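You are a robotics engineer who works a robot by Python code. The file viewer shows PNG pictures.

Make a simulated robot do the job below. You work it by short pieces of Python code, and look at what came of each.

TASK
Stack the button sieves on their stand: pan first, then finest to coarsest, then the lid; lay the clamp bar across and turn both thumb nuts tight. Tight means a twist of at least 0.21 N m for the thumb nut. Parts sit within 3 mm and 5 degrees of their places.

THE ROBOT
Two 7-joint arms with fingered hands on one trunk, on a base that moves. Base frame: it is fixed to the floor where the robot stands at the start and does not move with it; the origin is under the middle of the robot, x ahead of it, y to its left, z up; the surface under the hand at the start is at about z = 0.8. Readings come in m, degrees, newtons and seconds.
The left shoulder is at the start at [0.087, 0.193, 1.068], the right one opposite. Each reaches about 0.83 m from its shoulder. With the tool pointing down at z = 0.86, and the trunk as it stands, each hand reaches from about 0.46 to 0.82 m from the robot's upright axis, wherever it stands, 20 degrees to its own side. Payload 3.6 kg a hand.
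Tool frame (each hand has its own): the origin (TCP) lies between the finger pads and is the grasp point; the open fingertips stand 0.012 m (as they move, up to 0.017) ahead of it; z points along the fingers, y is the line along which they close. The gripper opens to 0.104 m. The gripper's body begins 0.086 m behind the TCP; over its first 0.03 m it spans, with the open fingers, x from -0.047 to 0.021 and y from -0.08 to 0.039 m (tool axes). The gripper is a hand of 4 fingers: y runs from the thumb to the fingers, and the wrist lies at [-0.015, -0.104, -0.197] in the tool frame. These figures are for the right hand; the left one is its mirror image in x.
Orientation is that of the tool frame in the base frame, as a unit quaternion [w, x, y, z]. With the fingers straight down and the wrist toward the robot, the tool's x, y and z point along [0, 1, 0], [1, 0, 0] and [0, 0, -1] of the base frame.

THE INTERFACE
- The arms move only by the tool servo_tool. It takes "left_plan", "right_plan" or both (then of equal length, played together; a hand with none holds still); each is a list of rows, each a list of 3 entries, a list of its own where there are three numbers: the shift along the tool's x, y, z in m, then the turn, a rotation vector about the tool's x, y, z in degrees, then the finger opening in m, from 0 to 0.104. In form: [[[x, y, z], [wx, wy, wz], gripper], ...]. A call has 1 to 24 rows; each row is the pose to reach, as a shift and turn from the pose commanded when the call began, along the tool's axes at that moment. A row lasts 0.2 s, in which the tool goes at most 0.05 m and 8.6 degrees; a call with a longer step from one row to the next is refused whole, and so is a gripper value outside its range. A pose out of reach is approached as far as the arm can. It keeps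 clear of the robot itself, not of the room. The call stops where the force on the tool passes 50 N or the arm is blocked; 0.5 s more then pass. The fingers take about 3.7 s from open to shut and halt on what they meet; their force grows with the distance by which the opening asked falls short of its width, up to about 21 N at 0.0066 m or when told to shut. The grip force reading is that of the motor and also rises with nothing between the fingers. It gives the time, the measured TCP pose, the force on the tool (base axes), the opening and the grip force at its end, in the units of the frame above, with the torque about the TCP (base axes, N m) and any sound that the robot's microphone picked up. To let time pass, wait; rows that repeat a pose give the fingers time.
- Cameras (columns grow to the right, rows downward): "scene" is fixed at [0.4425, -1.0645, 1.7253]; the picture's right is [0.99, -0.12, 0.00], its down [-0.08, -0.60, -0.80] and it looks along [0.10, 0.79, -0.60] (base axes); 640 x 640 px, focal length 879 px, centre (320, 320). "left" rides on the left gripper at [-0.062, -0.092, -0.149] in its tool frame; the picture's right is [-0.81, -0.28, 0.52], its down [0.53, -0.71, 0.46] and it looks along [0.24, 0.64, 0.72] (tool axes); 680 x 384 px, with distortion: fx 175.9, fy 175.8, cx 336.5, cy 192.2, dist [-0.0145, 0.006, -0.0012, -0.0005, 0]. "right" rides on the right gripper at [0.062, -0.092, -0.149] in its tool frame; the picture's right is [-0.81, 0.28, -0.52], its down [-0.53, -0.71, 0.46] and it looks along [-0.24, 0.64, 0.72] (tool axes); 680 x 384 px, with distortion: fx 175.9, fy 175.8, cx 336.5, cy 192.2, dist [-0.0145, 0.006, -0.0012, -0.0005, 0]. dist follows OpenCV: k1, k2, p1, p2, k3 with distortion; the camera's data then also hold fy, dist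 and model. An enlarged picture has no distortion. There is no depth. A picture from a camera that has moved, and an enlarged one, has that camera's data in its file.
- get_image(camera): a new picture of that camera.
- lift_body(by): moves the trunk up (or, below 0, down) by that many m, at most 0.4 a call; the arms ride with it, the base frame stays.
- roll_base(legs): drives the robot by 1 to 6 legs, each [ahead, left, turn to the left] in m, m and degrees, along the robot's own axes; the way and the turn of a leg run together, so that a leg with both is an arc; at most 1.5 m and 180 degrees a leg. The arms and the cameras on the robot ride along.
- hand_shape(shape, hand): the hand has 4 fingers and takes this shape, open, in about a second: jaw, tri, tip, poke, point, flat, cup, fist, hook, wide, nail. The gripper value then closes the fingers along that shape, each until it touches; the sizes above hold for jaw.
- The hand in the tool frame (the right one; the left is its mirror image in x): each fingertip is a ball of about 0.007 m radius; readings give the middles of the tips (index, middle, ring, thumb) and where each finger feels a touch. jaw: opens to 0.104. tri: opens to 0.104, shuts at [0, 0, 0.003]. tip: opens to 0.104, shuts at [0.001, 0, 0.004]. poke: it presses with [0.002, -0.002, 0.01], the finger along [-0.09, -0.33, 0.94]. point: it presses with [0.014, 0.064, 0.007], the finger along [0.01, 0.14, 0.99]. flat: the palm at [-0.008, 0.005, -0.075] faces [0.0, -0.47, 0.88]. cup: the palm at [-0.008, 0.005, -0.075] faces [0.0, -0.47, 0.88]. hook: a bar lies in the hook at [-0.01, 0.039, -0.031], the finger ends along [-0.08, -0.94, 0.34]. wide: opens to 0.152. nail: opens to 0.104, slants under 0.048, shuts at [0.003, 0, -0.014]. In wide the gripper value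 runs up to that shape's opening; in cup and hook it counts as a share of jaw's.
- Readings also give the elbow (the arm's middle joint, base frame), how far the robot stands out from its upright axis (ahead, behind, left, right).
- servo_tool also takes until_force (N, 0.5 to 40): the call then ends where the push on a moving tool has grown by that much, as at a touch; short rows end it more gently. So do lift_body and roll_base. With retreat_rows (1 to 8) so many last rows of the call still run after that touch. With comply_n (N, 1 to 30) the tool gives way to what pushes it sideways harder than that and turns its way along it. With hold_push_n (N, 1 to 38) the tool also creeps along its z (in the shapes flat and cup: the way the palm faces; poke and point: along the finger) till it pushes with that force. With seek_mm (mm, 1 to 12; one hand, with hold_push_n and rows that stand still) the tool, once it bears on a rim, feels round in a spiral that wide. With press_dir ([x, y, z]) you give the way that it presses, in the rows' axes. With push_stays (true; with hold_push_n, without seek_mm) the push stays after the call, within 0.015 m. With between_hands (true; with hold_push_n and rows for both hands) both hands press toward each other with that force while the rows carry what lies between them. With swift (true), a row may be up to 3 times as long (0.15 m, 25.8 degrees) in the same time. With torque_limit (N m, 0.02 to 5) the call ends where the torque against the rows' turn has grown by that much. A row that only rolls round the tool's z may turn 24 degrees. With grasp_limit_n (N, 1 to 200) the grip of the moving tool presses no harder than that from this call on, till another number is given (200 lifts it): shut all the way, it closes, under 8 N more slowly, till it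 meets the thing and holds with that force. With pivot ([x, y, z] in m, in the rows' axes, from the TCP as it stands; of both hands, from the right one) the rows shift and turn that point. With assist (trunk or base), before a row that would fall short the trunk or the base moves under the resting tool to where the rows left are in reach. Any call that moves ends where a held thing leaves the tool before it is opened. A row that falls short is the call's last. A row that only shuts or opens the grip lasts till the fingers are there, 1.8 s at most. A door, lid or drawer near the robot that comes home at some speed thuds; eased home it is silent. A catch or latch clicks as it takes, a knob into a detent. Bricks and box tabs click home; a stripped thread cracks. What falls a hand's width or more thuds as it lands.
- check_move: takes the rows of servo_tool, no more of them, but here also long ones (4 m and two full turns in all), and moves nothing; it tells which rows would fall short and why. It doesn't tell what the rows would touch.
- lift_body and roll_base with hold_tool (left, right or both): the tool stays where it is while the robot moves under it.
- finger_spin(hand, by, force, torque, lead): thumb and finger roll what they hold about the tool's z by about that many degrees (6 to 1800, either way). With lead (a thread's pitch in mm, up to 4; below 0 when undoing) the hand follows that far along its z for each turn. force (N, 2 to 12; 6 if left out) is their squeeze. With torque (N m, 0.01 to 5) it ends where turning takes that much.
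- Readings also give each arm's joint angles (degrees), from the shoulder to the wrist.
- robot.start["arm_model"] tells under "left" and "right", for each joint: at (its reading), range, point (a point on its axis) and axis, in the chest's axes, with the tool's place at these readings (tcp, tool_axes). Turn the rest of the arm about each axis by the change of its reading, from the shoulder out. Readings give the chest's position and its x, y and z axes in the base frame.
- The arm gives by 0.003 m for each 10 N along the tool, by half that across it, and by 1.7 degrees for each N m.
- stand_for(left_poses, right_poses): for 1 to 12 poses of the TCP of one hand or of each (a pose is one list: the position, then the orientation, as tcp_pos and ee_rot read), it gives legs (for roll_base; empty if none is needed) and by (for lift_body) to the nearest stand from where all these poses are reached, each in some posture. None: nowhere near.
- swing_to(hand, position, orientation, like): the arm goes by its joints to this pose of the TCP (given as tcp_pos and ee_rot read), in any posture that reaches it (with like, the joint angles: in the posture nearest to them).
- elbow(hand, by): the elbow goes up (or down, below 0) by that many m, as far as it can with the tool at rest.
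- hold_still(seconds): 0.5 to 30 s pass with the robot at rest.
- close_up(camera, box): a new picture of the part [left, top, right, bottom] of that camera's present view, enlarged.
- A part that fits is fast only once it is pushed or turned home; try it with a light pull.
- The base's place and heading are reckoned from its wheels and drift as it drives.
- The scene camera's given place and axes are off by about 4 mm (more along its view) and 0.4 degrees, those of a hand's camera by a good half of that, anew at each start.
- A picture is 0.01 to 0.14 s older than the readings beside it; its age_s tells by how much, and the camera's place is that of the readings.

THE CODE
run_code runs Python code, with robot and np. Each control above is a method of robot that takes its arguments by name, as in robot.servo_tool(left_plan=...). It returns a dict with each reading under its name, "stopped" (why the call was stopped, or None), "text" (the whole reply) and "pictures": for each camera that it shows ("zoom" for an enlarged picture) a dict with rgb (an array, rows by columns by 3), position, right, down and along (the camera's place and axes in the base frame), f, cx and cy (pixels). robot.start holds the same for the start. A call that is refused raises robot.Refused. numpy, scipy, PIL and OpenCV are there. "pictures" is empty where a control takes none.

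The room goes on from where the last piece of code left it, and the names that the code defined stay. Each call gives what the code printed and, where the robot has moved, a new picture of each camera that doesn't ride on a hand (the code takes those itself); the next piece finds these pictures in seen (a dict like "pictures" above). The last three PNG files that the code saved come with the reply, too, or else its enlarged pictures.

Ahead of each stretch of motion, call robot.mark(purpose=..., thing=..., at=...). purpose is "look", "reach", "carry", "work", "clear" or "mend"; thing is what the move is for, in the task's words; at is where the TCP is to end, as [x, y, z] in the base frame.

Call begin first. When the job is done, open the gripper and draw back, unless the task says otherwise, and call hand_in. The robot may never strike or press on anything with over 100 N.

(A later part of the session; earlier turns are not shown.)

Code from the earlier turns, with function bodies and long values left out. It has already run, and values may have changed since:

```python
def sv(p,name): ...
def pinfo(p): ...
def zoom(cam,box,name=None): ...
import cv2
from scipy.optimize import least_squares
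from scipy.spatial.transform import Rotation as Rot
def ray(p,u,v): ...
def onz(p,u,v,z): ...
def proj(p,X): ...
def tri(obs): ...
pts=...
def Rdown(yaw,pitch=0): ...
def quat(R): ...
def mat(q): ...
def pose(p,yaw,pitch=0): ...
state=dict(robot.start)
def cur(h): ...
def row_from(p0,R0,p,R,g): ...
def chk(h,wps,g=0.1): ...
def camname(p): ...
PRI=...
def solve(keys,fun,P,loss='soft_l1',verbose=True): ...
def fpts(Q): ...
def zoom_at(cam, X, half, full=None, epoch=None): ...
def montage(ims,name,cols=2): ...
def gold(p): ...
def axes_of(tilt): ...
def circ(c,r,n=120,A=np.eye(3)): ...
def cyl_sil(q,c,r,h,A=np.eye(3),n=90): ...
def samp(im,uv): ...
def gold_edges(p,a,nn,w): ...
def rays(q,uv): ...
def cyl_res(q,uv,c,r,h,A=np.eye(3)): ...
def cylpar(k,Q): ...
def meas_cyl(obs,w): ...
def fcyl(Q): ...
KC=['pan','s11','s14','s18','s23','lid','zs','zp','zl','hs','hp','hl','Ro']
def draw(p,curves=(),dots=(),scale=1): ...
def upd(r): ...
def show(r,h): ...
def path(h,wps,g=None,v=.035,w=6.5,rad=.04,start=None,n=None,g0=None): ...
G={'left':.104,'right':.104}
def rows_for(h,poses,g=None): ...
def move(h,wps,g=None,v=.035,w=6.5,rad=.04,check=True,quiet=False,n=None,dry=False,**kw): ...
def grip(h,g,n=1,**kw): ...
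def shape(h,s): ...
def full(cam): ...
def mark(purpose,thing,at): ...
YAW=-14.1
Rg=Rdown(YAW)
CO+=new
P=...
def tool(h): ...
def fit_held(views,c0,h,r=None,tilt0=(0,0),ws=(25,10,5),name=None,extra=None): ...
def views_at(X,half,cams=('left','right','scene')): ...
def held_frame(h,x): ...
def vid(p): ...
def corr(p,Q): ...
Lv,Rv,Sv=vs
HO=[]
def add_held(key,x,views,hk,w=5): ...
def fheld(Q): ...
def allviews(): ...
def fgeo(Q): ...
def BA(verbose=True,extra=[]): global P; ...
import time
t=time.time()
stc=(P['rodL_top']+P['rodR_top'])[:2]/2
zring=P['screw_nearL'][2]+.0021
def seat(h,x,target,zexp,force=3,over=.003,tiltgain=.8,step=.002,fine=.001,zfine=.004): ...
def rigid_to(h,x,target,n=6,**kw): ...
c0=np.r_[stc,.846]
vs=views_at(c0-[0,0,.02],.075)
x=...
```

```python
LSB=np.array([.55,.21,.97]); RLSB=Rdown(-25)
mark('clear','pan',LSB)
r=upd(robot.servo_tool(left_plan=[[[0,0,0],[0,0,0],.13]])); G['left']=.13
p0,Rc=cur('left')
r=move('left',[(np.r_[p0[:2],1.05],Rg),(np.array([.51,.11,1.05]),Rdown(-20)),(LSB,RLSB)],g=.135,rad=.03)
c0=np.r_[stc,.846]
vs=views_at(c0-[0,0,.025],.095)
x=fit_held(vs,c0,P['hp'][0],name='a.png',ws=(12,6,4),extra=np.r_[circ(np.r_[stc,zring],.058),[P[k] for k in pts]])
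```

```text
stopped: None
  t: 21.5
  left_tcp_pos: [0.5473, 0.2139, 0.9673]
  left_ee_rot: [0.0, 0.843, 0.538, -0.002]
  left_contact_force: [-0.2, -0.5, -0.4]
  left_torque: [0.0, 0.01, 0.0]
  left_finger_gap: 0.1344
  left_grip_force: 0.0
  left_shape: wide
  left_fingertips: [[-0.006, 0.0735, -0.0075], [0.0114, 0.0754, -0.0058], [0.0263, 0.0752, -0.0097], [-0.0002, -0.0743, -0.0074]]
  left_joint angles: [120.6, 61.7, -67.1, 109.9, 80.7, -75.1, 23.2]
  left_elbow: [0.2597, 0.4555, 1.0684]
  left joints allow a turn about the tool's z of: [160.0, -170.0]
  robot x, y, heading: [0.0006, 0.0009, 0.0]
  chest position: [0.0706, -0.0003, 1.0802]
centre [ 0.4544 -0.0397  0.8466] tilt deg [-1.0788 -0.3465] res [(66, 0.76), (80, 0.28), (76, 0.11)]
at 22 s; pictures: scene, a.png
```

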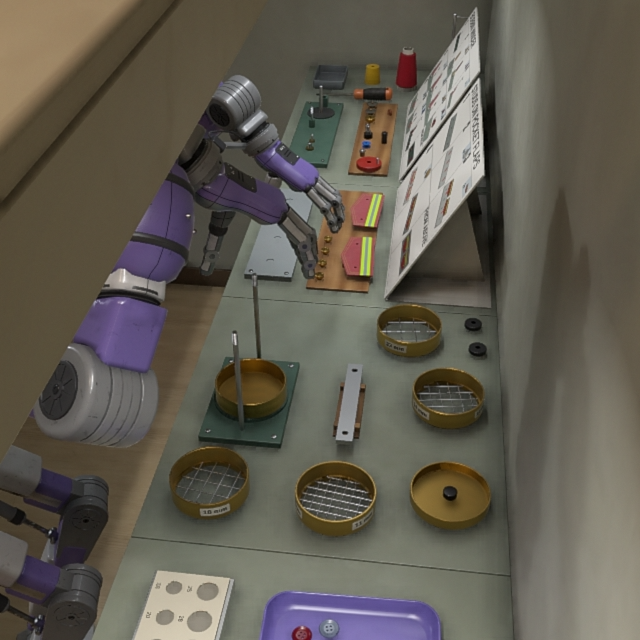

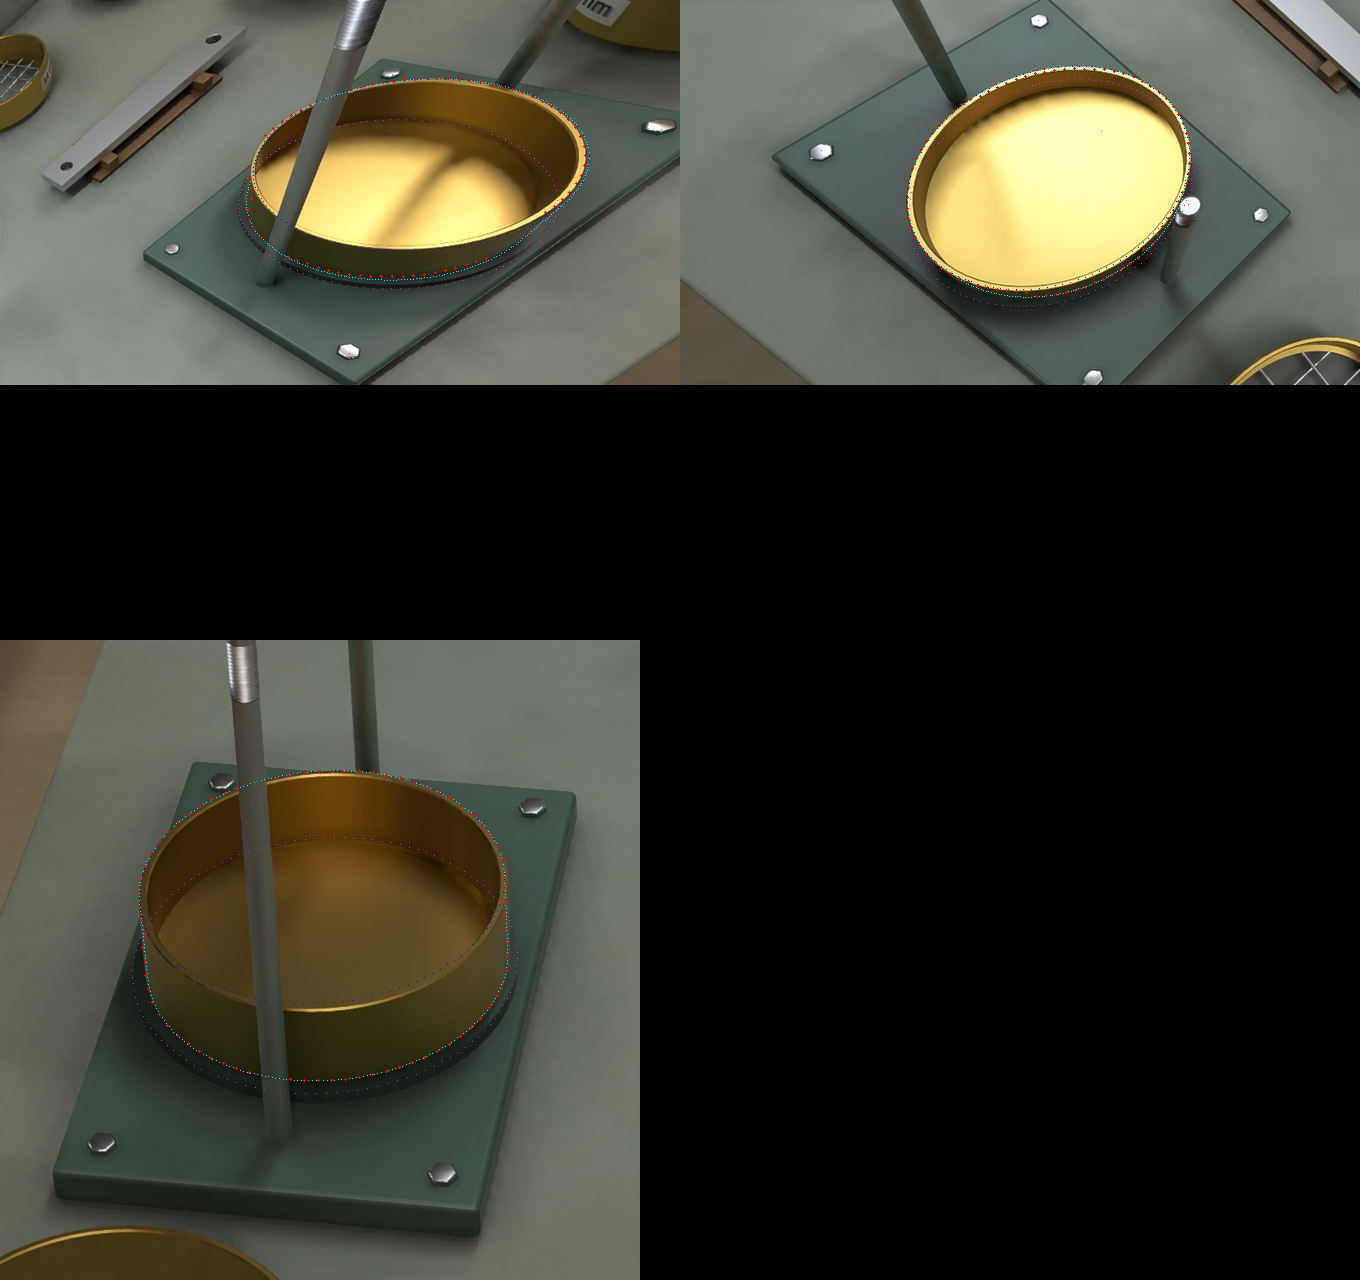

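```python
Lv,Rv,Sv=vs
for k,uv in [('screw_nearL',(348.5,351)),('screw_farL',(172.5,248)),('screw_nearR',(659,125)),('screw_farR',(390.5,71.5)),('holeL',(67,166)),('holeR',(213.5,38.5))]: pts[k].append((Lv,*uv))
P['hw']=np.array([.028]); KC.append('hw')
HO[:]=[[p,k,'hw',uv] for p,k,hk,uv in HO]
add_held('h2',x,vs,'hw',w=6)
BA(verbose=False)
for k in ['scene','right','left','h1','h2','hw','Ro','rodL_top','rodR_top','s11','zs']+allviews(): print(k,P[k])
stc=(P['rodL_top']+P['rodR_top'])[:2]/2; print(stc)
top=P['h2'][:3].copy()
gp=np.r_[P['s11'],P['zs']-.013]+Rg[:,0]*.0055+Rg[:,1]*.002
mark('reach','11 mm sieve',gp)
shape('right','wide')
r=move('right',[(gp+[0,0,.12],Rg),(gp+[0,0,.05],Rg)],g=.135)
R1=full('right'); sv(R1,'b.png')
```

```text
scene [-0.0023  0.0049 -0.0084  0.009  -0.0053 -0.0001]
right [-0.0011 -0.0019 -0.0011 -0.     -0.0018  0.002 ]
left [ 0.0005 -0.0002 -0.0005 -0.0006 -0.0014  0.0036]
h1 [ 0.4537 -0.042   0.8596  0.0035  0.0225]
h2 [ 0.4539 -0.0403  0.8461 -0.0032  0.0022]
hw [0.0287]
Ro [0.0542]
rodL_top [0.4711 0.0292 0.9956]
rodR_top [ 0.4358 -0.1096  0.9956]
s11 [ 0.5551 -0.2675]
zs [0.8345]
v_l_0.3524_-0.0869_0.9984 [-0.0007 -0.0001  0.     -0.0014 -0.0019 -0.001 ]
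v_l_0.4183_0.0971_1.0321 [ 0.0002 -0.0004  0.0002  0.0028  0.0009 -0.0002]
v_l_0.4259_0.1704_1.2850 [ 0.0002  0.0001 -0.0001 -0.0003  0.0001 -0.0001]
v_l_0.4396_0.1950_1.1175 [ 0.0002  0.0004 -0.0001 -0.0006  0.0004  0.0022]
v_r_0.3767_-0.1328_1.3046 [-0.0001 -0.0001  0.0002 -0.0001 -0.0001 -0.0001]
v_r_0.3767_-0.1328_1.3047 [ 0.0001 -0.0001 -0.0002  0.0001 -0.0002  0.0001]
v_r_0.3768_-0.1328_1.3046 [-0.0001  0.0001 -0.0001  0.      0.      0.0002]
[ 0.4534 -0.0402]
stopped: None
  t: 25.0
  right_tcp_pos: [0.558, -0.262, 0.8699]
  right_ee_rot: [0.0, 0.788, 0.615, -0.001]
  right_contact_force: [0.5, -0.6, 0.6]
  right_torque: [-0.01, 0.02, 0.01]
  right_finger_gap: 0.1346
  right_grip_force: 0.0
  right_shape: wide
  right_fingertips: [[0.0053, 0.0741, -0.007], [-0.0113, 0.0743, -0.0061], [-0.0272, 0.0752, -0.0095], [0.0, -0.0754, -0.0074]]
  right_joint angles: [116.1, 63.3, -80.0, 115.3, -126.2, 78.9, -112.1]
  right_elbow: [0.2549, -0.4618, 1.0495]
  right joints allow a turn about the tool's z of: [310.0, -40.0]
  robot x, y, heading: [0.0006, 0.0009, 0.0]
  chest position: [0.0707, -0.0004, 1.0798]
at 25 s; pictures: scene, b.png
```

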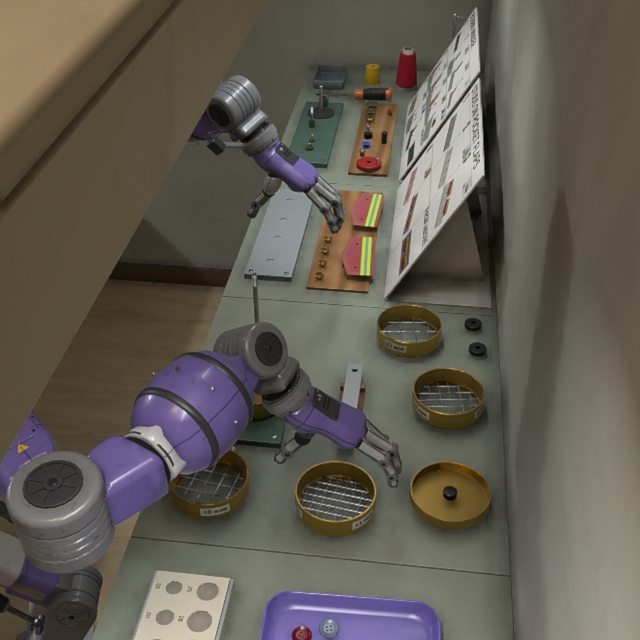

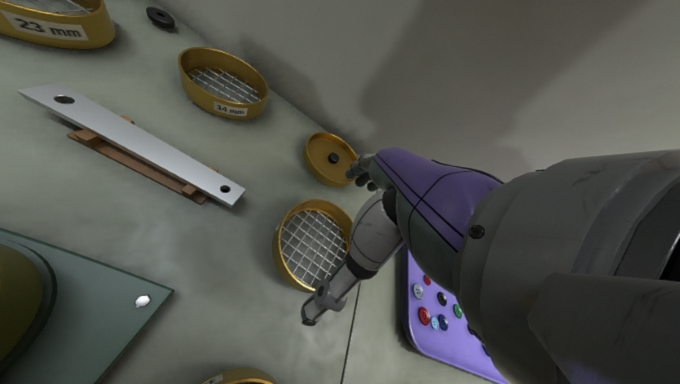

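```python
new=[[zoom_at('right',np.r_[P[k],.82],.065,R1),k,None] for k in ['s11','s14','lid']]
meas_cyl(new,12); CO+=new
Rb=zoom_at('right',(P['holeL']+P['holeR'])/2,.085,R1)
montage([draw(p,[(cyl_sil(corr(p,P),*cylpar(k,P),n=300)[0],'cyan')],[(uv,'red')]) for p,k,uv in new]+[draw(Rb,[],[(proj(corr(Rb,P),P[k]),'red') for k in pts])],'a.png',2)
for k in pts: print(k,proj(corr(Rb,P),P[k]))
```

```text
screw_nearL [[-3096.9917  1046.087 ]]
screw_farL [[-386.6172  247.3613]]
screw_nearR [[-226.2248 1043.3965]]
screw_farR [[271.9261 484.8564]]
rodL_top [[1580.2084  517.3034]]
rodR_top [[1365.6151    8.6638]]
holeL [[127.716  97.733]]
holeR [[432.2832 268.0965]]
nut1 [[ 199.6806 -141.5615]]
nut2 [[308.0354 -67.934 ]]
knob [[643.0573 206.6566]]
at 25 s; pictures: a.png
```

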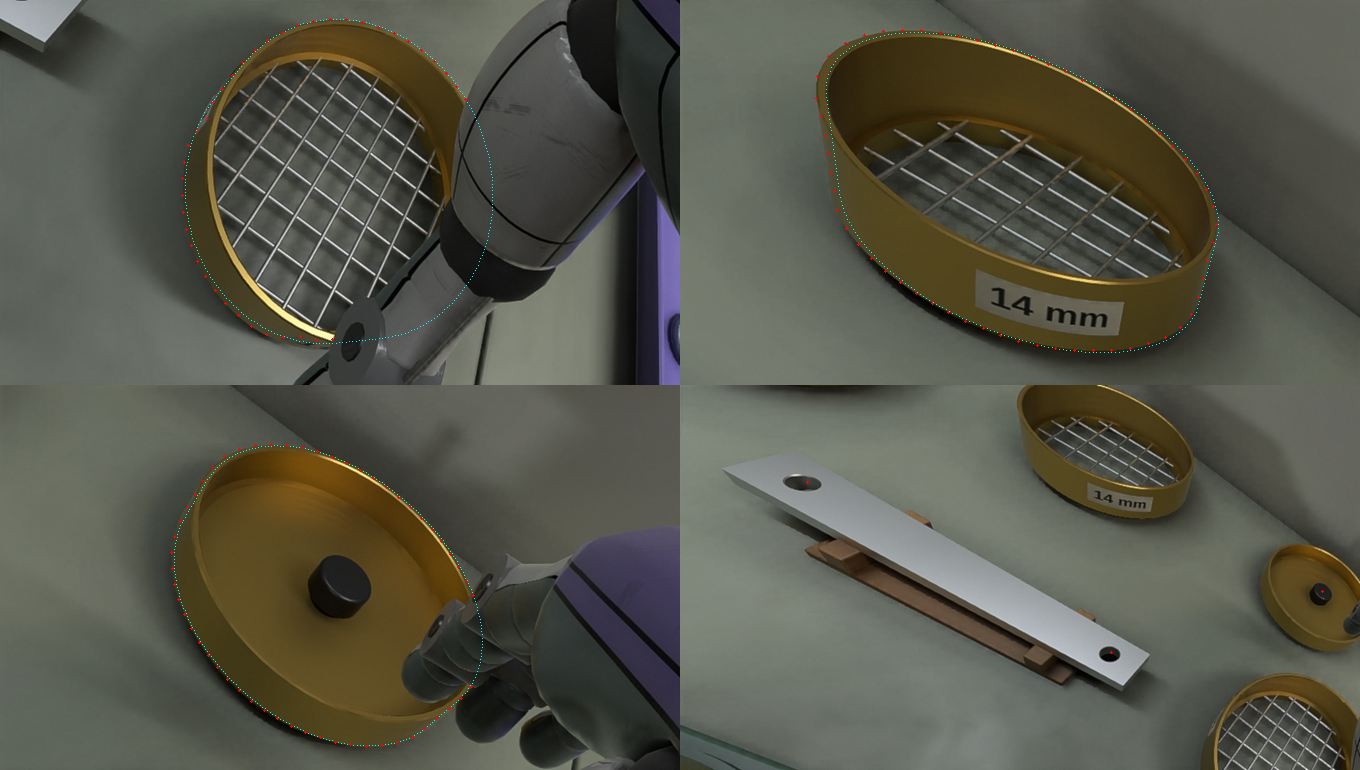

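```python
pts['holeL'].append((Rb,122,482.5-385)); pts['holeR'].append((Rb,1109.5-680,654-385)); pts['knob'].append((new[2][0],343,578-385)); pts['screw_farR'].append((R1,142.5,301))
BA(verbose=False)
for k in ['scene','right','left','h2','rodL_top','rodR_top','s11','s14','s18','zs']+allviews(): print(k,P[k])
stc=(P['rodL_top']+P['rodR_top'])[:2]/2; top=P['h2'][:3].copy()
gp=np.r_[P['s11'],P['zs']-.013]+Rg[:,0]*.0055+Rg[:,1]*.002
mark('reach','11 mm sieve',gp)
r=move('right',[(gp+[0,0,.03],Rg),(gp,Rg)],v=.02,quiet=True)
print(gp,state['right_tcp_pos'],state['right_contact_force'])
r=grip('right',.09,n=2,grasp_limit_n=18)
mark('carry','11 mm sieve',np.r_[stc,.862])
r=move('right',[(gp+[0,0,.025],Rg)],v=.015)
p0,Rc=cur('right'); c0=p0+Rc@[-.0055,-.003,-.011]
vs=views_at(c0-[0,0,.015],.07,('right','scene'))
x=fit_held(vs,c0,P['hw'][0],name='a.png')
print('in tool',Rc.T@(x[:3]-p0))
```

```text
scene [-0.0021  0.0043 -0.0061  0.009  -0.0055 -0.0005]
right [-0.0015 -0.0024 -0.0007 -0.0001 -0.0019  0.0027]
left [ 0.0001 -0.     -0.0004 -0.001  -0.0016  0.0034]
h2 [ 0.4541 -0.0397  0.8464 -0.0031  0.0022]
rodL_top [0.4712 0.0297 0.9958]
rodR_top [ 0.436  -0.1089  0.9957]
s11 [ 0.5553 -0.2665]
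s14 [ 0.7541 -0.0859]
s18 [ 0.3864 -0.2167]
zs [0.8348]
v_l_0.3524_-0.0869_0.9984 [-0.0009 -0.      0.0001 -0.0014 -0.0021 -0.0009]
v_l_0.4183_0.0971_1.0321 [ 0.0002 -0.0004  0.0001  0.0029  0.0009 -0.0002]
v_l_0.4259_0.1704_1.2850 [ 0.0003  0.     -0.     -0.0004  0.     -0.0002]
v_l_0.4396_0.1950_1.1175 [ 0.0002  0.0004 -0.0002 -0.0005  0.0006  0.0023]
v_r_0.3767_-0.1328_1.3046 [-0.0002 -0.0001  0.0001  0.0003 -0.0003 -0.0009]
v_r_0.3767_-0.1328_1.3047 [ 0.     -0.0001 -0.0002 -0.0001 -0.0005  0.    ]
v_r_0.3768_-0.1328_1.3046 [-0.0002  0.0002 -0.0002 -0.0002 -0.0002  0.0001]
v_r_0.4823_-0.1789_1.0196 [ 0.0002 -0.0002  0.0003  0.      0.0007  0.0012]
[ 0.5585 -0.2616  0.8218] [0.56, -0.2617, 0.8241] [-0.1, -0.2, 1.0]
stopped: None
  t: 27.8
  right_tcp_pos: [0.5596, -0.2619, 0.8267]
  right_ee_rot: [0.003, 0.789, 0.615, 0.004]
  right_contact_force: [-0.2, 0.9, 4.9]
  right_mean force: [-0.57, 0.06, 2.12]
  right_torque: [0.0, -0.18, -0.01]
  right_finger_gap: 0.1062
  right_grip_force: 17.3
  right_shape: wide
  right_fingertips: [[0.0058, 0.0612, 0.0019], [-0.0111, 0.0592, 0.0031], [-0.0273, 0.0569, -0.0007], [-0.0003, -0.0615, 0.0015]]
  right_touch: [[0.0063, 0.0522, -0.0072], [-0.0106, 0.0539, 0.0036], [-0.0258, 0.0512, 0.0003], [0.0003, -0.0542, -0.0077]]
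  right_joint angles: [110.8, 63.1, -82.1, 114.6, -132.3, 74.1, -109.3]
  right_elbow: [0.2489, -0.4584, 1.0331]
  right joints allow a turn about the tool's z of: [300.0, -40.0]
  robot x, y, heading: [0.0006, 0.0009, 0.0]
  chest position: [0.0703, -0.0002, 1.0798]
stopped: None
  t: 29.1
  right_tcp_pos: [0.5588, -0.2633, 0.8425]
  right_ee_rot: [-0.004, 0.789, 0.614, -0.004]
  right_contact_force: [-1.5, -0.4, 0.3]
  right_torque: [0.01, -0.05, 0.0]
  right_finger_gap: 0.0985
  right_grip_force: 17.6
  right_shape: wide
  right_fingertips: [[0.0064, 0.0362, 0.0073], [-0.0117, 0.0649, 0.0023], [-0.0271, 0.0522, 0.0008], [0.0013, -0.0452, 0.005]]
  right_touch: [-, [-0.0092, 0.0691, 0.0104], -, [0.0007, -0.039, 0.0056]]
  right_joint angles: [112.6, 63.1, -80.8, 114.7, -129.0, 76.5, -111.0]
  right_elbow: [0.2518, -0.4558, 1.0388]
  right joints allow a turn about the tool's z of: [310.0, -40.0]
  robot x, y, heading: [0.0006, 0.0009, 0.0]
  chest position: [0.0706, -0.0004, 1.0798]
centre [ 0.568  -0.2732  0.8418] tilt deg [3.7076 7.5766] res [(50, 0.15), (52, 0.15)]
in tool [-0.0074  0.0113  0.0005]
at 29 s; pictures: scene, a.png
```

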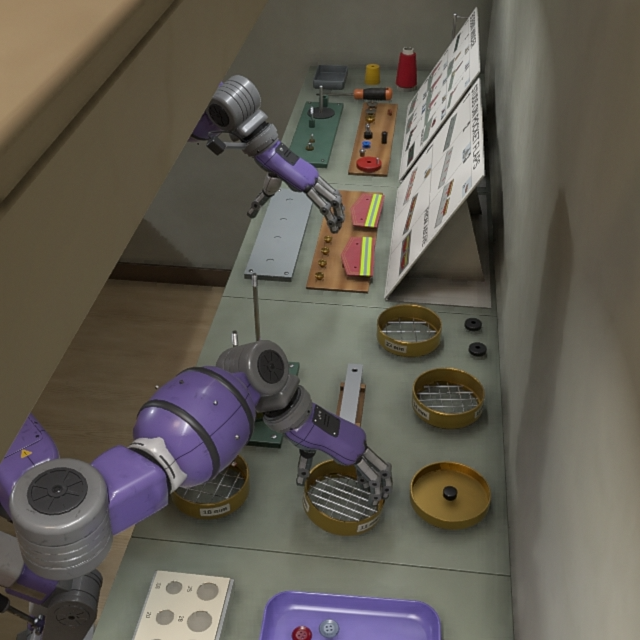

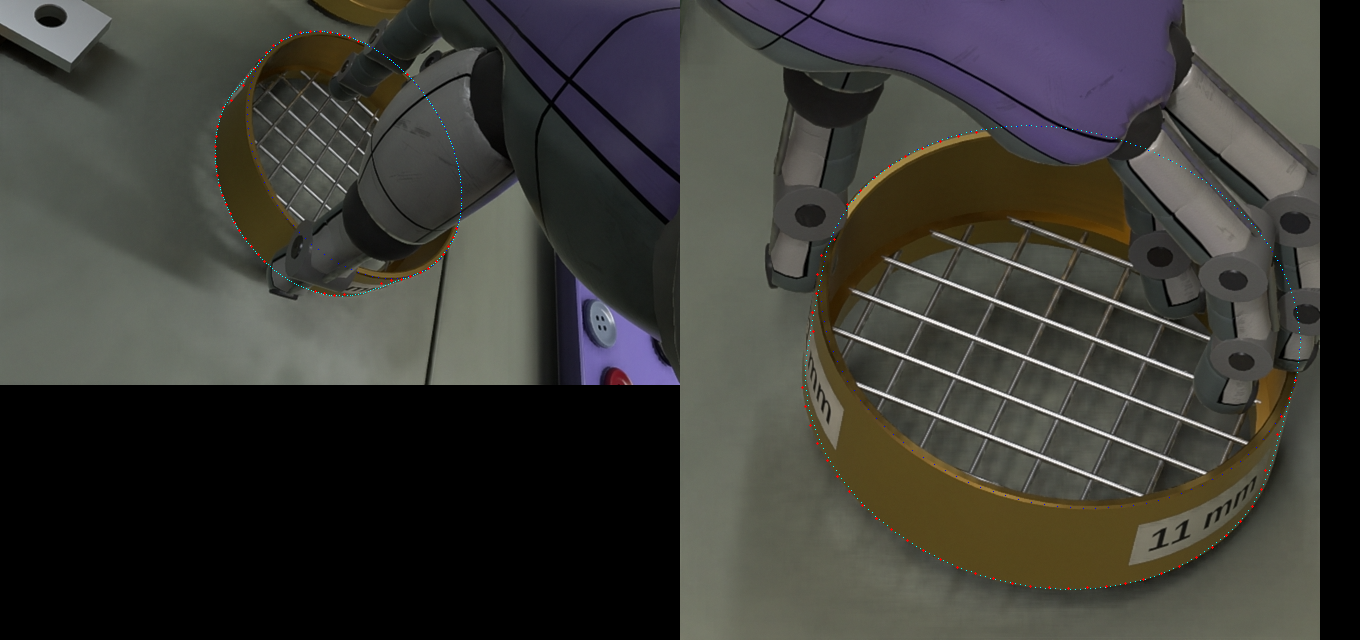

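```python
A=axes_of(x[3:]); b=x[:3]-A[:,2]*.035
p0,Rc=cur('right')
mark('mend','11 mm sieve',p0+[-.005,0,.01])
rigid_to('right',x,np.r_[b[:2],P['zs']+.0005],n=4)
r=upd(robot.servo_tool(right_plan=[[[0,0,0],[0,0,0],.106]])); G['right']=.106; show(r,'right')
c0=np.r_[b[:2],P['zs']]
vs=views_at(c0-[0,0,.015],.08,('right','scene'))
x=fit_held(vs,c0,P['hw'][0],name='a.png')
```

```text
stopped: None
  t: 30.4
  right_tcp_pos: [0.5532, -0.2593, 0.8349]
  right_ee_rot: [0.064, 0.786, 0.614, 0.028]
  right_contact_force: [-0.6, -1.1, -1.7]
  right_torque: [0.0, 0.03, -0.03]
  right_finger_gap: 0.0974
  right_grip_force: 18.2
  right_shape: wide
  right_fingertips: [[0.0062, 0.0351, 0.0085], [-0.0118, 0.0662, 0.0021], [-0.027, 0.0515, 0.0014], [0.0021, -0.043, 0.0045]]
  right_touch: [-, [-0.0091, 0.0701, 0.0092], -, [0.0011, -0.0392, 0.0054]]
  right_joint angles: [109.5, 64.6, -82.6, 121.7, -142.5, 76.6, -103.6]
  right_elbow: [0.2432, -0.4649, 1.0311]
  right joints allow a turn about the tool's z of: [300.0, -50.0]
  robot x, y, heading: [0.0006, 0.0009, 0.0]
  chest position: [0.0708, -0.0004, 1.0798]
stopped: None
  t: 32.1
  right_tcp_pos: [0.5532, -0.2593, 0.8354]
  right_ee_rot: [0.064, 0.786, 0.614, 0.028]
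  right_contact_force: [0.3, 0.4, -0.6]
  right_mean force: [-0.14, -0.07, -0.26]
  right_torque: [0.03, 0.03, 0.0]
  right_finger_gap: 0.1042
  right_grip_force: 0.1
  right_shape: wide
  right_fingertips: [[0.0059, 0.0588, 0.0028], [-0.0104, 0.0605, 0.0038], [-0.0267, 0.0594, 0.0009], [-0.0002, -0.0597, 0.0009]]
  right_joint angles: [109.5, 64.5, -82.5, 121.6, -142.3, 76.7, -103.7]
  right_elbow: [0.2432, -0.4649, 1.0311]
  right joints allow a turn about the tool's z of: [300.0, -50.0]
  robot x, y, heading: [0.0006, 0.0009, 0.0]
  chest position: [0.0706, -0.0004, 1.0798]
centre [ 0.5674 -0.2706  0.8348] tilt deg [ 0.4676 -0.013 ] res [(44, 0.14), (61, 0.1)]
at 32 s; pictures: scene, a.png
```

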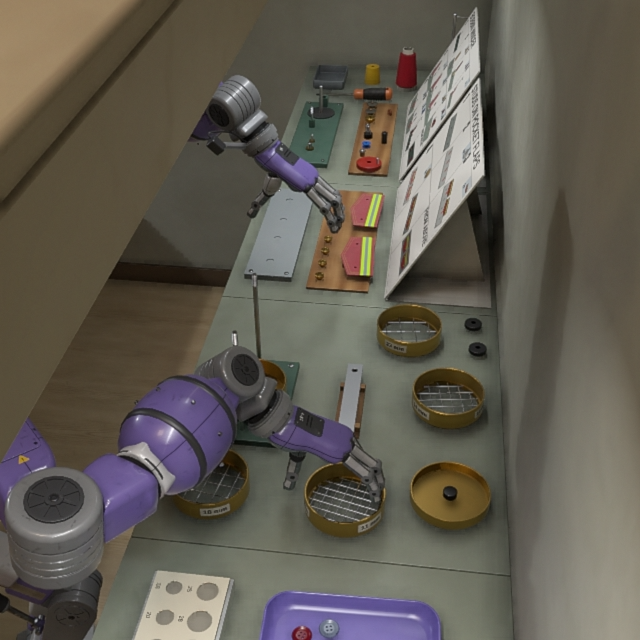

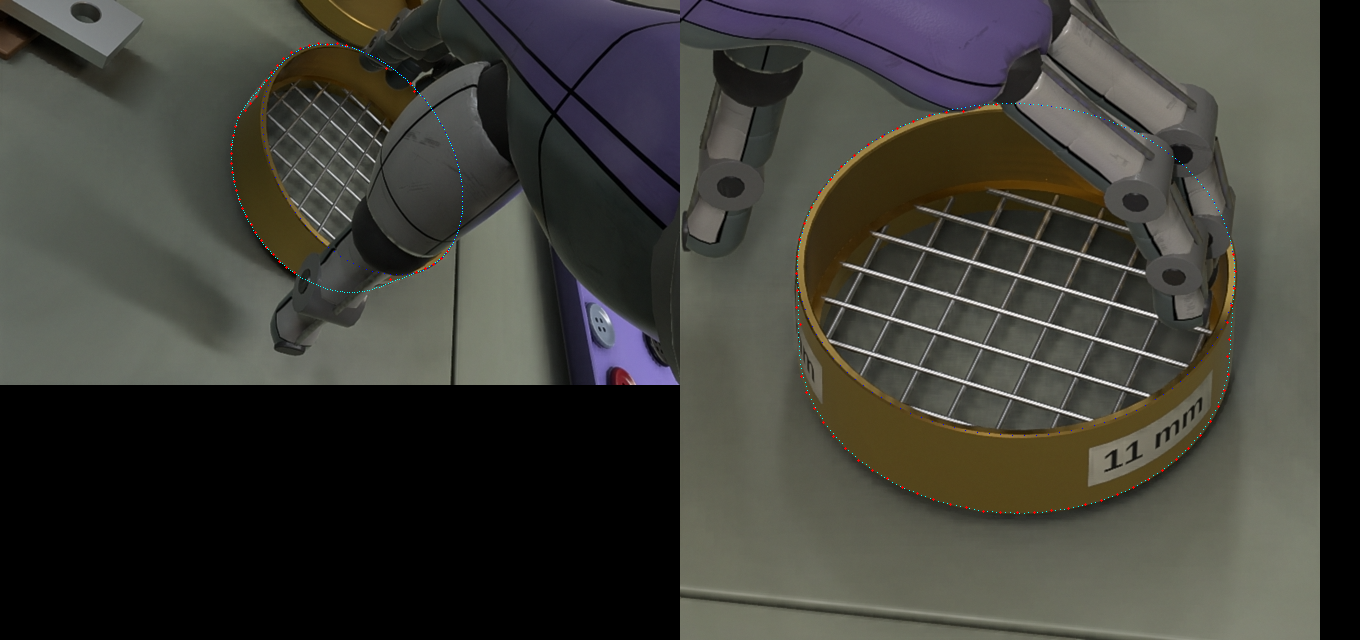

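```python
c11=x[:3].copy()
AM=robot.start['arm_model']
def fk(h,q,chest=None):
    m=AM[h]; T=np.eye(4); J=[]
    for i in range(7):
        pt=np.array(m['point'][i]); J.append((T@np.r_[pt,1])[:3])
        R=Rot.from_rotvec(np.array(m['axis'][i])/np.linalg.norm(m['axis'][i])*np.radians(q[i]-m['at'][i])).as_matrix()
        M=np.eye(4); M[:3,:3]=R; M[:3,3]=pt-R@pt; T=T@M
    cp,CA=(np.array(state['chest position']),np.array(state['chest axes']).T) if chest is None else chest
    return cp+CA@(T@np.r_[m['tcp'],1])[:3], CA@T[:3,:3]@np.array(m['tool_axes']).T, cp+np.array(J)@CA.T
p,R,J=fk('right',state['right_joint angles']); print(p,quat(R),J[3])
def ik(h,p,R,q0,ez=None,chest=None):
    rg=np.array(AM[h]['range'])
    def f(q):
        pp,RR,J=fk(h,q,chest)
        return np.r_[(pp-p)*1000,Rot.from_matrix(RR.T@R).as_rotvec(degrees=True)*3,(q-q0)*.003,[(J[3][2]-ez)*30] if ez else []]
    s=least_squares(f,np.clip(q0,rg[:,0]+.1,rg[:,1]-.1),bounds=(rg[:,0],rg[:,1]))
    return s.x.round(0),round(float(np.linalg.norm(s.fun[:6])),1),fk(h,s.x,chest)[2][3].round(3)
def pinch_pose(c,yaw,pitch=-11,depth=.013,h='right',xo=.003):
    R=Rdown(yaw,pitch); Rz=Rdown(yaw)
    p=np.array(c)-Rz[:,1]*.0532+Rz[:,0]*xo*(1 if h=='right' else -1)-[0,0,depth+.0035]-R[:,2]*.0035
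    return p,R
q0=np.array(state['right_joint angles'])
for nm,c,yaws in [('11',c11,[-14,0]),('stack1',np.r_[stc,.875],[-14,0,6]),('stack4',np.r_[stc,.96],[-14,0,6]),('over',np.r_[stc,1.05],[-14,0,6]),('14',np.r_[P['s14'],.835],[0]),('23',np.r_[P['s23'],.835],[0,20]),('18',np.r_[P['s18'],.835],[-90,-60,30,60,90])]:
    for y in yaws: print(nm,y,*ik('right',*pinch_pose(c,y),q0))
ql=np.array(state['left_joint angles'])
for nm,c,yaws in [('stack3',np.r_[stc,.93],[-14,-34]),('over',np.r_[stc,1.05],[-14,-34]),('18',np.r_[P['s18'],.835],[-14,-40]),('18up',np.r_[P['s18'],1.05],[-14,-40])]:
    for y in yaws: print('L',nm,y,*ik('left',*pinch_pose(c,y,h='left'),ql))
for y in (-14,0):
    print(chk('right',[pinch_pose(c11,-14),pinch_pose(np.r_[c11[:2],1.05],-14),pinch_pose(np.r_[stc,1.05],y),pinch_pose(np.r_[stc,.95],y),pinch_pose(np.r_[stc,.875],y)]).split('\n')[0])
```

```text
[ 0.5533 -0.2599  0.8363] [0.06303667005770741, 0.7863987647146525, 0.613787360381, 0.02946926059182] [ 0.2431 -0.4622  1.0309]
11 -14 [ 105.   69.  -84.  131. -151.   76.  -96.] 0.0 [ 0.217 -0.475  1.026]
11 0 [ 106.   78.  -85.  130. -146.   58. -111.] 0.0 [ 0.178 -0.492  1.04 ]
stack1 -14 [ 129.   17. -101.  140. -129.  115.  -48.] 0.0 [ 0.393 -0.257  1.087]
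stack1 0 [ 114.   27.  -89.  144. -142.  115.  -75.] 11.5 [ 0.374 -0.308  1.015]
stack1 6 [ 101.   29.  -76.  144. -148.  115.  -93.] 19.0 [ 0.353 -0.322  0.963]
stack4 -14 [ 140.   19.  -89.  140. -112.  115.  -52.] 0.0 [ 0.38  -0.267  1.151]
stack4 0 [ 128.   27.  -78.  144. -121.  115.  -74.] 8.2 [ 0.377 -0.309  1.092]
stack4 6 [ 120.   29.  -70.  144. -123.  115.  -86.] 14.6 [ 0.372 -0.322  1.057]
over -14 [151.  21. -79. 133. -99. 115. -61.] 0.0 [ 0.354 -0.279  1.208]
over 0 [ 143.   29.  -71.  139. -104.  111.  -77.] 0.0 [ 0.354 -0.322  1.17 ]
over 6 [ 142.   34.  -69.  141. -105.  106.  -84.] 0.0 [ 0.345 -0.345  1.162]
14 0 [ 112.   28.  -84.   83. -143.   63. -114.] 0.0 [ 0.369 -0.315  1.009]
23 0 [ 113.    2.  -86.   69. -148.   72. -105.] 0.0 [ 0.394 -0.174  1.008]
23 20 [ 113.   12.  -86.   75. -139.   56. -125.] 0.0 [ 0.392 -0.229  1.007]
18 -90 [ 134.   23. -115.  122.  -87.  115.    8.] 0.0 [ 0.383 -0.289  1.108]
18 -60 [ 136.   25. -119.  143. -105.  115.   -2.] 0.0 [ 0.378 -0.299  1.114]
18 30 [  52.  114.  -54.  144. -164.    5. -111.] 24.2 [ 0.071 -0.487  1.175]
18 60 [  27.  122.  -33.  132. -164.  -21. -124.] 0.0 [ 0.13  -0.465  1.217]
18 90 [   1.  135.  -14.  111. -164.  -50. -137.] 0.0 [ 0.23  -0.42   1.231]
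L stack3 -14 [ 114.   20.  -76.  142.   42. -111.   91.] 0.0 [0.386 0.274 1.021]
L stack3 -34 [114.  37. -74. 144.  47. -86.  69.] 0.1 [0.351 0.356 1.027]
L over -14 [ 140.   22.  -70.  134.   70. -105.   93.] 0.0 [0.373 0.284 1.159]
L over -34 [134.  35. -65. 136.  73. -87.  67.] 0.0 [0.352 0.35  1.125]
L 18 -14 [ 102.  -15.  -94.  114.   22. -115.   99.] 0.0 [0.357 0.082 0.954]
L 18 -40 [ 98.   2. -89. 126.  21. -94.  73.] 0.0 [0.367 0.171 0.929]
L 18up -14 [ 147.  -15.  -74.  109.   68. -108.  105.] 0.0 [0.355 0.086 1.191]
L 18up -40 [139.  -0. -71. 121.  65. -92.  80.] 0.0 [0.386 0.164 1.157]
right hand would fall short: row 3 (row 3: the arm would meet the robot's body; short by 0.015 m and 0.0 degrees; another posture of the arm reaches the last pose; with assist the robot looks for a place from which the rows are in reach)
right hand would fall short: row 3, 4, 5 (row 3: the arm would meet the robot's body; short by 0.003 m and 0.0 degrees; the last pose is in reach with the trunk moved by 0.05 m; with assist the robot looks for a place from which the rows are in reach)
at 32 s; pictures: scene
```

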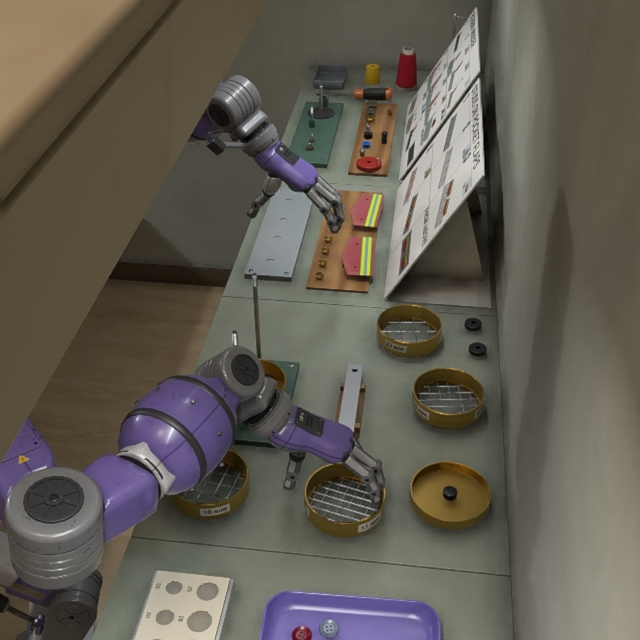

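```python
def pq(p,R): return [float(a) for a in p]+quat(R)
base=[pq(*pinch_pose(c11,-14)),pq(*pinch_pose(np.r_[stc,1.05],-10)),pq(*pinch_pose(np.r_[stc,.875],-10)),pq(*pinch_pose(np.r_[P['s14'],.835],0))]
print(robot.stand_for(right_poses=base)['text'])
for y in (-40,-14,10,30):
    b18=[pq(*pinch_pose(np.r_[P['s18'],.835],y)),pq(*pinch_pose(np.r_[P['s18'],.9],y))]
    print(y,robot.stand_for(right_poses=base+b18,left_poses=[pq(*pinch_pose(np.r_[P['s23'],.835],-14,h='left')),pq(*pinch_pose(np.r_[stc,1.0],-20,h='left'))])['text'])
    print('  with lid',robot.stand_for(right_poses=base+b18+[pose(np.r_[P['lid'],.82],-5,-8)])['text'])
print(robot.stand_for(right_poses=base,left_poses=[pq(*pinch_pose(np.r_[P['s18'],.835],-45,h='left')),pq(*pinch_pose(np.r_[P['s23'],.835],-14,h='left')),pq(*pinch_pose(np.r_[stc,1.0],-20,h='left'))])['text'])
CA=np.array(state['chest axes']).T
for d in ([-.08,0,0],[-.1,0,0],[-.08,.08,0],[-.08,0,.1]):
    ch=(np.array(state['chest position'])+d,CA); print(d)
    for nm,c,yaws in [('11',c11,[-14]),('stack1',np.r_[stc,.875],[-10]),('over',np.r_[stc,1.05],[-10]),('14',np.r_[P['s14'],.835],[0]),('23',np.r_[P['s23'],.835],[10]),('18',np.r_[P['s18'],.835],[-60,-40,-14,30])]:
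        for y in yaws: print('  ',nm,y,*ik('right',*pinch_pose(c,y),q0,chest=ch))
    print('   lid',*ik('right',np.r_[P['lid'],.82],Rdown(-8),q0,chest=ch))
    print('   L18',*ik('left',*pinch_pose(np.r_[P['s18'],.835],-45,h='left'),ql,chest=ch))
```

```text
legs: []
by: 0.1
-40 legs: [[0.075, 0.375, 0.0], [0.0, 0.0, -30.0]]
by: -0.1
  with lid legs: [[0.075, -0.15, 0.0]]
by: 0.1
-14 legs: [[0.075, 0.375, 0.0], [0.0, 0.0, -30.0]]
by: -0.1
  with lid legs: [[0.375, 0.375, 0.0]]
by: 0.0
10 legs: [[0.0, 0.075, 0.0], [0.0, 0.0, -15.0]]
by: 0.1
  with lid legs: [[0.15, 0.3, 0.0], [0.0, 0.0, 15.0]]
by: -0.2
30 legs: [[0.0, 0.075, 0.0], [0.0, 0.0, -15.0]]
by: 0.0
  with lid legs: [[0.0, 0.075, 0.0], [0.0, 0.0, -15.0]]
by: 0.0
legs: []
by: 0.1
[-0.08, 0, 0]
   11 -14 [ 108.   60.  -83.  113. -147.   71. -103.] 0.0 [ 0.182 -0.448  1.019]
   stack1 -10 [ 111.   26.  -85.  129. -147.  111.  -80.] 0.0 [ 0.293 -0.304  1.005]
   over -10 [ 137.   24.  -73.  123. -117.  114.  -84.] 0.0 [ 0.294 -0.297  1.141]
   14 0 [ 114.   15.  -82.   52. -136.   51. -130.] 0.0 [ 0.311 -0.245  1.015]
   23 10 [ 114.   -7.  -82.   36. -136.   49. -134.] 0.0 [ 0.309 -0.129  1.017]
   18 -60 [ 132.   30. -114.  129. -115.  115.  -22.] 0.0 [ 0.29  -0.326  1.097]
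   18 -40 [ 126.   42. -110.  142. -135.  115.  -42.] 0.0 [ 0.258 -0.381  1.065]
   18 -14 [  57.   43.  -32.  144. -164.  112. -120.] 31.3 [ 0.123 -0.394  0.858]
   18 30 [ 103.   95.  -87.  139. -127.   32. -149.] 0.0 [ 0.012 -0.506  1.068]
   lid [ 118.   13.  -79.   11. -106.   49. -172.] 3.1 [ 0.316 -0.235  1.041]
   L18 [100.   9. -83. 115.  29. -76.  58.] 0.0 [0.293 0.211 0.942]
[-0.1, 0, 0]
   11 -14 [ 108.   57.  -83.  109. -146.   69. -105.] 0.0 [ 0.173 -0.44   1.018]
   stack1 -10 [ 112.   26.  -85.  126. -147.  108.  -82.] 0.0 [ 0.273 -0.306  1.009]
   over -10 [ 136.   25.  -73.  119. -119.  112.  -87.] 0.0 [ 0.275 -0.297  1.136]
   14 0 [ 114.    9.  -80.   39. -132.   47. -138.] 0.0 [ 0.296 -0.213  1.017]
   23 10 [ 116.  -18.  -88.   11. -119.   39. -149.] 2.8 [ 0.273 -0.07   1.03 ]
   18 -60 [ 131.   31. -112.  125. -117.  115.  -27.] 0.0 [ 0.269 -0.328  1.089]
   18 -40 [ 122.   43. -105.  138. -138.  115.  -49.] 0.0 [ 0.233 -0.386  1.049]
   18 -14 [  59.   47.  -35.  144. -164.  107. -116.] 16.7 [ 0.101 -0.41   0.874]
   18 30 [ 104.   91.  -87.  136. -124.   33. -150.] 0.0 [ 0.009 -0.506  1.062]
   lid [ 119.   13.  -87.   11.  -99.   44. -170.] 16.6 [ 0.296 -0.234  1.038]
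   L18 [101.   9. -82. 112.  30. -73.  56.] 0.0 [0.275 0.214 0.946]
[-0.08, 0.08, 0]
   11 -14 [ 107.   70.  -83.  109. -143.   59. -111.] 0.0 [ 0.138 -0.395  1.032]
   stack1 -10 [ 111.   43.  -84.  138. -147.  103.  -85.] 0.0 [ 0.248 -0.306  1.014]
   over -10 [ 136.   41.  -71.  130. -115.  110.  -91.] 0.0 [ 0.254 -0.296  1.13 ]
   14 0 [ 113.   25.  -81.   56. -131.   48. -137.] 0.0 [ 0.297 -0.218  1.014]
   23 10 [ 113.    9.  -83.   54. -135.   50. -133.] 0.0 [ 0.315 -0.136  1.012]
   18 -60 [ 129.   49. -112.  134. -128.  115.  -36.] 0.0 [ 0.234 -0.329  1.077]
   18 -40 [  91.   62.  -73.  144. -154.  115.  -73.] 5.2 [ 0.154 -0.376  0.982]
   18 -14 [  58.   85.  -39.  144. -148.   72. -100.] 22.7 [ 0.046 -0.422  1.035]
   18 30 [  37.  116.  -38.  129. -156.   -1. -114.] 0.0 [ 0.024 -0.402  1.189]
   lid [ 120.   24.  -96.   20.  -90.   43. -172.] 15.5 [ 0.302 -0.215  1.042]
   L18 [103.  -5. -86. 100.  29. -74.  60.] 0.0 [0.294 0.213 0.957]
[-0.08, 0, 0.1]
   11 -14 [  97.   56.  -87.  106. -160.   62.  -95.] 0.0 [ 0.184 -0.435  1.079]
   stack1 -10 [  98.   27.  -92.  124. -164.  104.  -80.] 0.0 [ 0.269 -0.307  1.039]
   over -10 [ 122.   25.  -79.  129. -133.  114.  -80.] 0.0 [ 0.301 -0.301  1.164]
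   14 0 [ 106.    9.  -85.   37. -139.   38. -129.] 0.0 [ 0.304 -0.211  1.07 ]
   23 10 [ 107.  -18.  -98.   11. -122.   30. -139.] 4.9 [ 0.281 -0.071  1.078]
   18 -60 [ 113.   30. -114.  120. -133.  115.  -24.] 0.0 [ 0.284 -0.324  1.102]
   18 -40 [  97.   43. -101.  132. -162.  115.  -53.] 0.0 [ 0.223 -0.386  1.048]
   18 -14 [ 135.   42. -147.  140. -164.   86.  -44.] 11.8 [ 0.252 -0.388  1.188]
   18 30 [  93.   86.  -98.  130. -163.   23. -124.] 0.0 [ 0.048 -0.502  1.14 ]
   lid [ 109.   13.  -89.   11.  -98.   35. -169.] 15.3 [ 0.307 -0.234  1.088]
   L18 [ 86.  10. -86. 107.  15. -66.  54.] 0.0 [0.252 0.218 0.975]
at 32 s; pictures: scene
```

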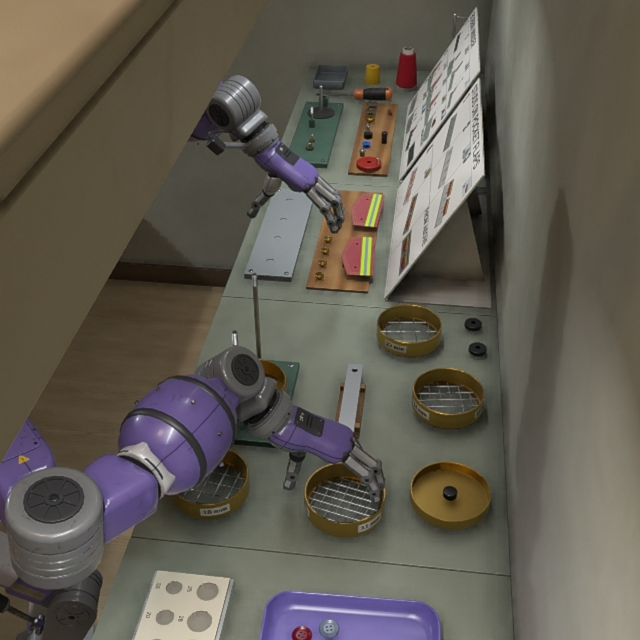

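```python
gp,Rp=pinch_pose(c11,YAW)
p0,Rc=cur('right')
mark('mend','11 mm sieve',gp)
r=move('right',[(p0+[-.004,.001,.01],Rc),(gp+[0,0,.022],Rp),(gp,Rp)],g=.028,n=14,rad=.015,v=.02)
print(gp)
a=zoom_at('scene',gp+[.02,0,.015],.06)
r=grip('right',0,n=2,grasp_limit_n=15)
b=zoom_at('scene',gp+[.02,0,.015],.06)
c=zoom_at('right',gp+[.02,0,0],.05,full('right'))
montage([a['rgb'],b['rgb'],c['rgb']],'a.png')
```

```text
stopped: None
  t: 35.2
  right_tcp_pos: [0.5157, -0.2562, 0.8219]
  right_ee_rot: [0.075, 0.786, 0.612, 0.056]
  right_contact_force: [-1.2, 0.0, 0.7]
  right_torque: [0.0, -0.01, -0.02]
  right_finger_gap: 0.0274
  right_grip_force: 0.0
  right_shape: wide
  right_fingertips: [[0.0066, 0.0212, 0.0044], [-0.011, 0.0211, 0.004], [-0.0271, 0.0218, -0.0001], [0.0001, -0.0219, 0.0033]]
  right_joint angles: [104.7, 69.5, -83.5, 131.2, -150.6, 76.7, -96.2]
  right_elbow: [0.2182, -0.4756, 1.0228]
  right joints allow a turn about the tool's z of: [300.0, -50.0]
  robot x, y, heading: [0.0006, 0.0009, 0.0]
  chest position: [0.0706, -0.0004, 1.0798]
[ 0.5158 -0.2545  0.8217]
stopped: None
  t: 36.9
  right_tcp_pos: [0.5156, -0.2562, 0.8215]
  right_ee_rot: [0.075, 0.786, 0.612, 0.056]
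  right_contact_force: [-0.2, 0.3, 0.3]
  right_mean force: [0.27, -0.13, 0.11]
  right_torque: [0.0, 0.0, 0.03]
  right_finger_gap: 0.0001
  right_grip_force: 15.0
  right_shape: wide
  right_fingertips: [[0.0064, 0.0081, 0.0036], [-0.0102, 0.0073, 0.0041], [-0.0266, 0.0134, -0.0004], [0.0011, -0.0034, 0.0041]]
  right_touch: [[0.0068, 0.0032, 0.0034], [-0.0114, 0.0019, 0.0033], [-0.0295, 0.0091, -0.0007], [0.0007, 0.0005, 0.0029]]
  right_joint angles: [104.7, 69.5, -83.5, 131.2, -150.6, 76.7, -96.2]
  right_elbow: [0.2182, -0.4756, 1.0228]
  right joints allow a turn about the tool's z of: [300.0, -50.0]
  robot x, y, heading: [0.0006, 0.0009, 0.0]
  chest position: [0.0707, -0.0004, 1.0798]
at 37 s; pictures: scene, a.png
```

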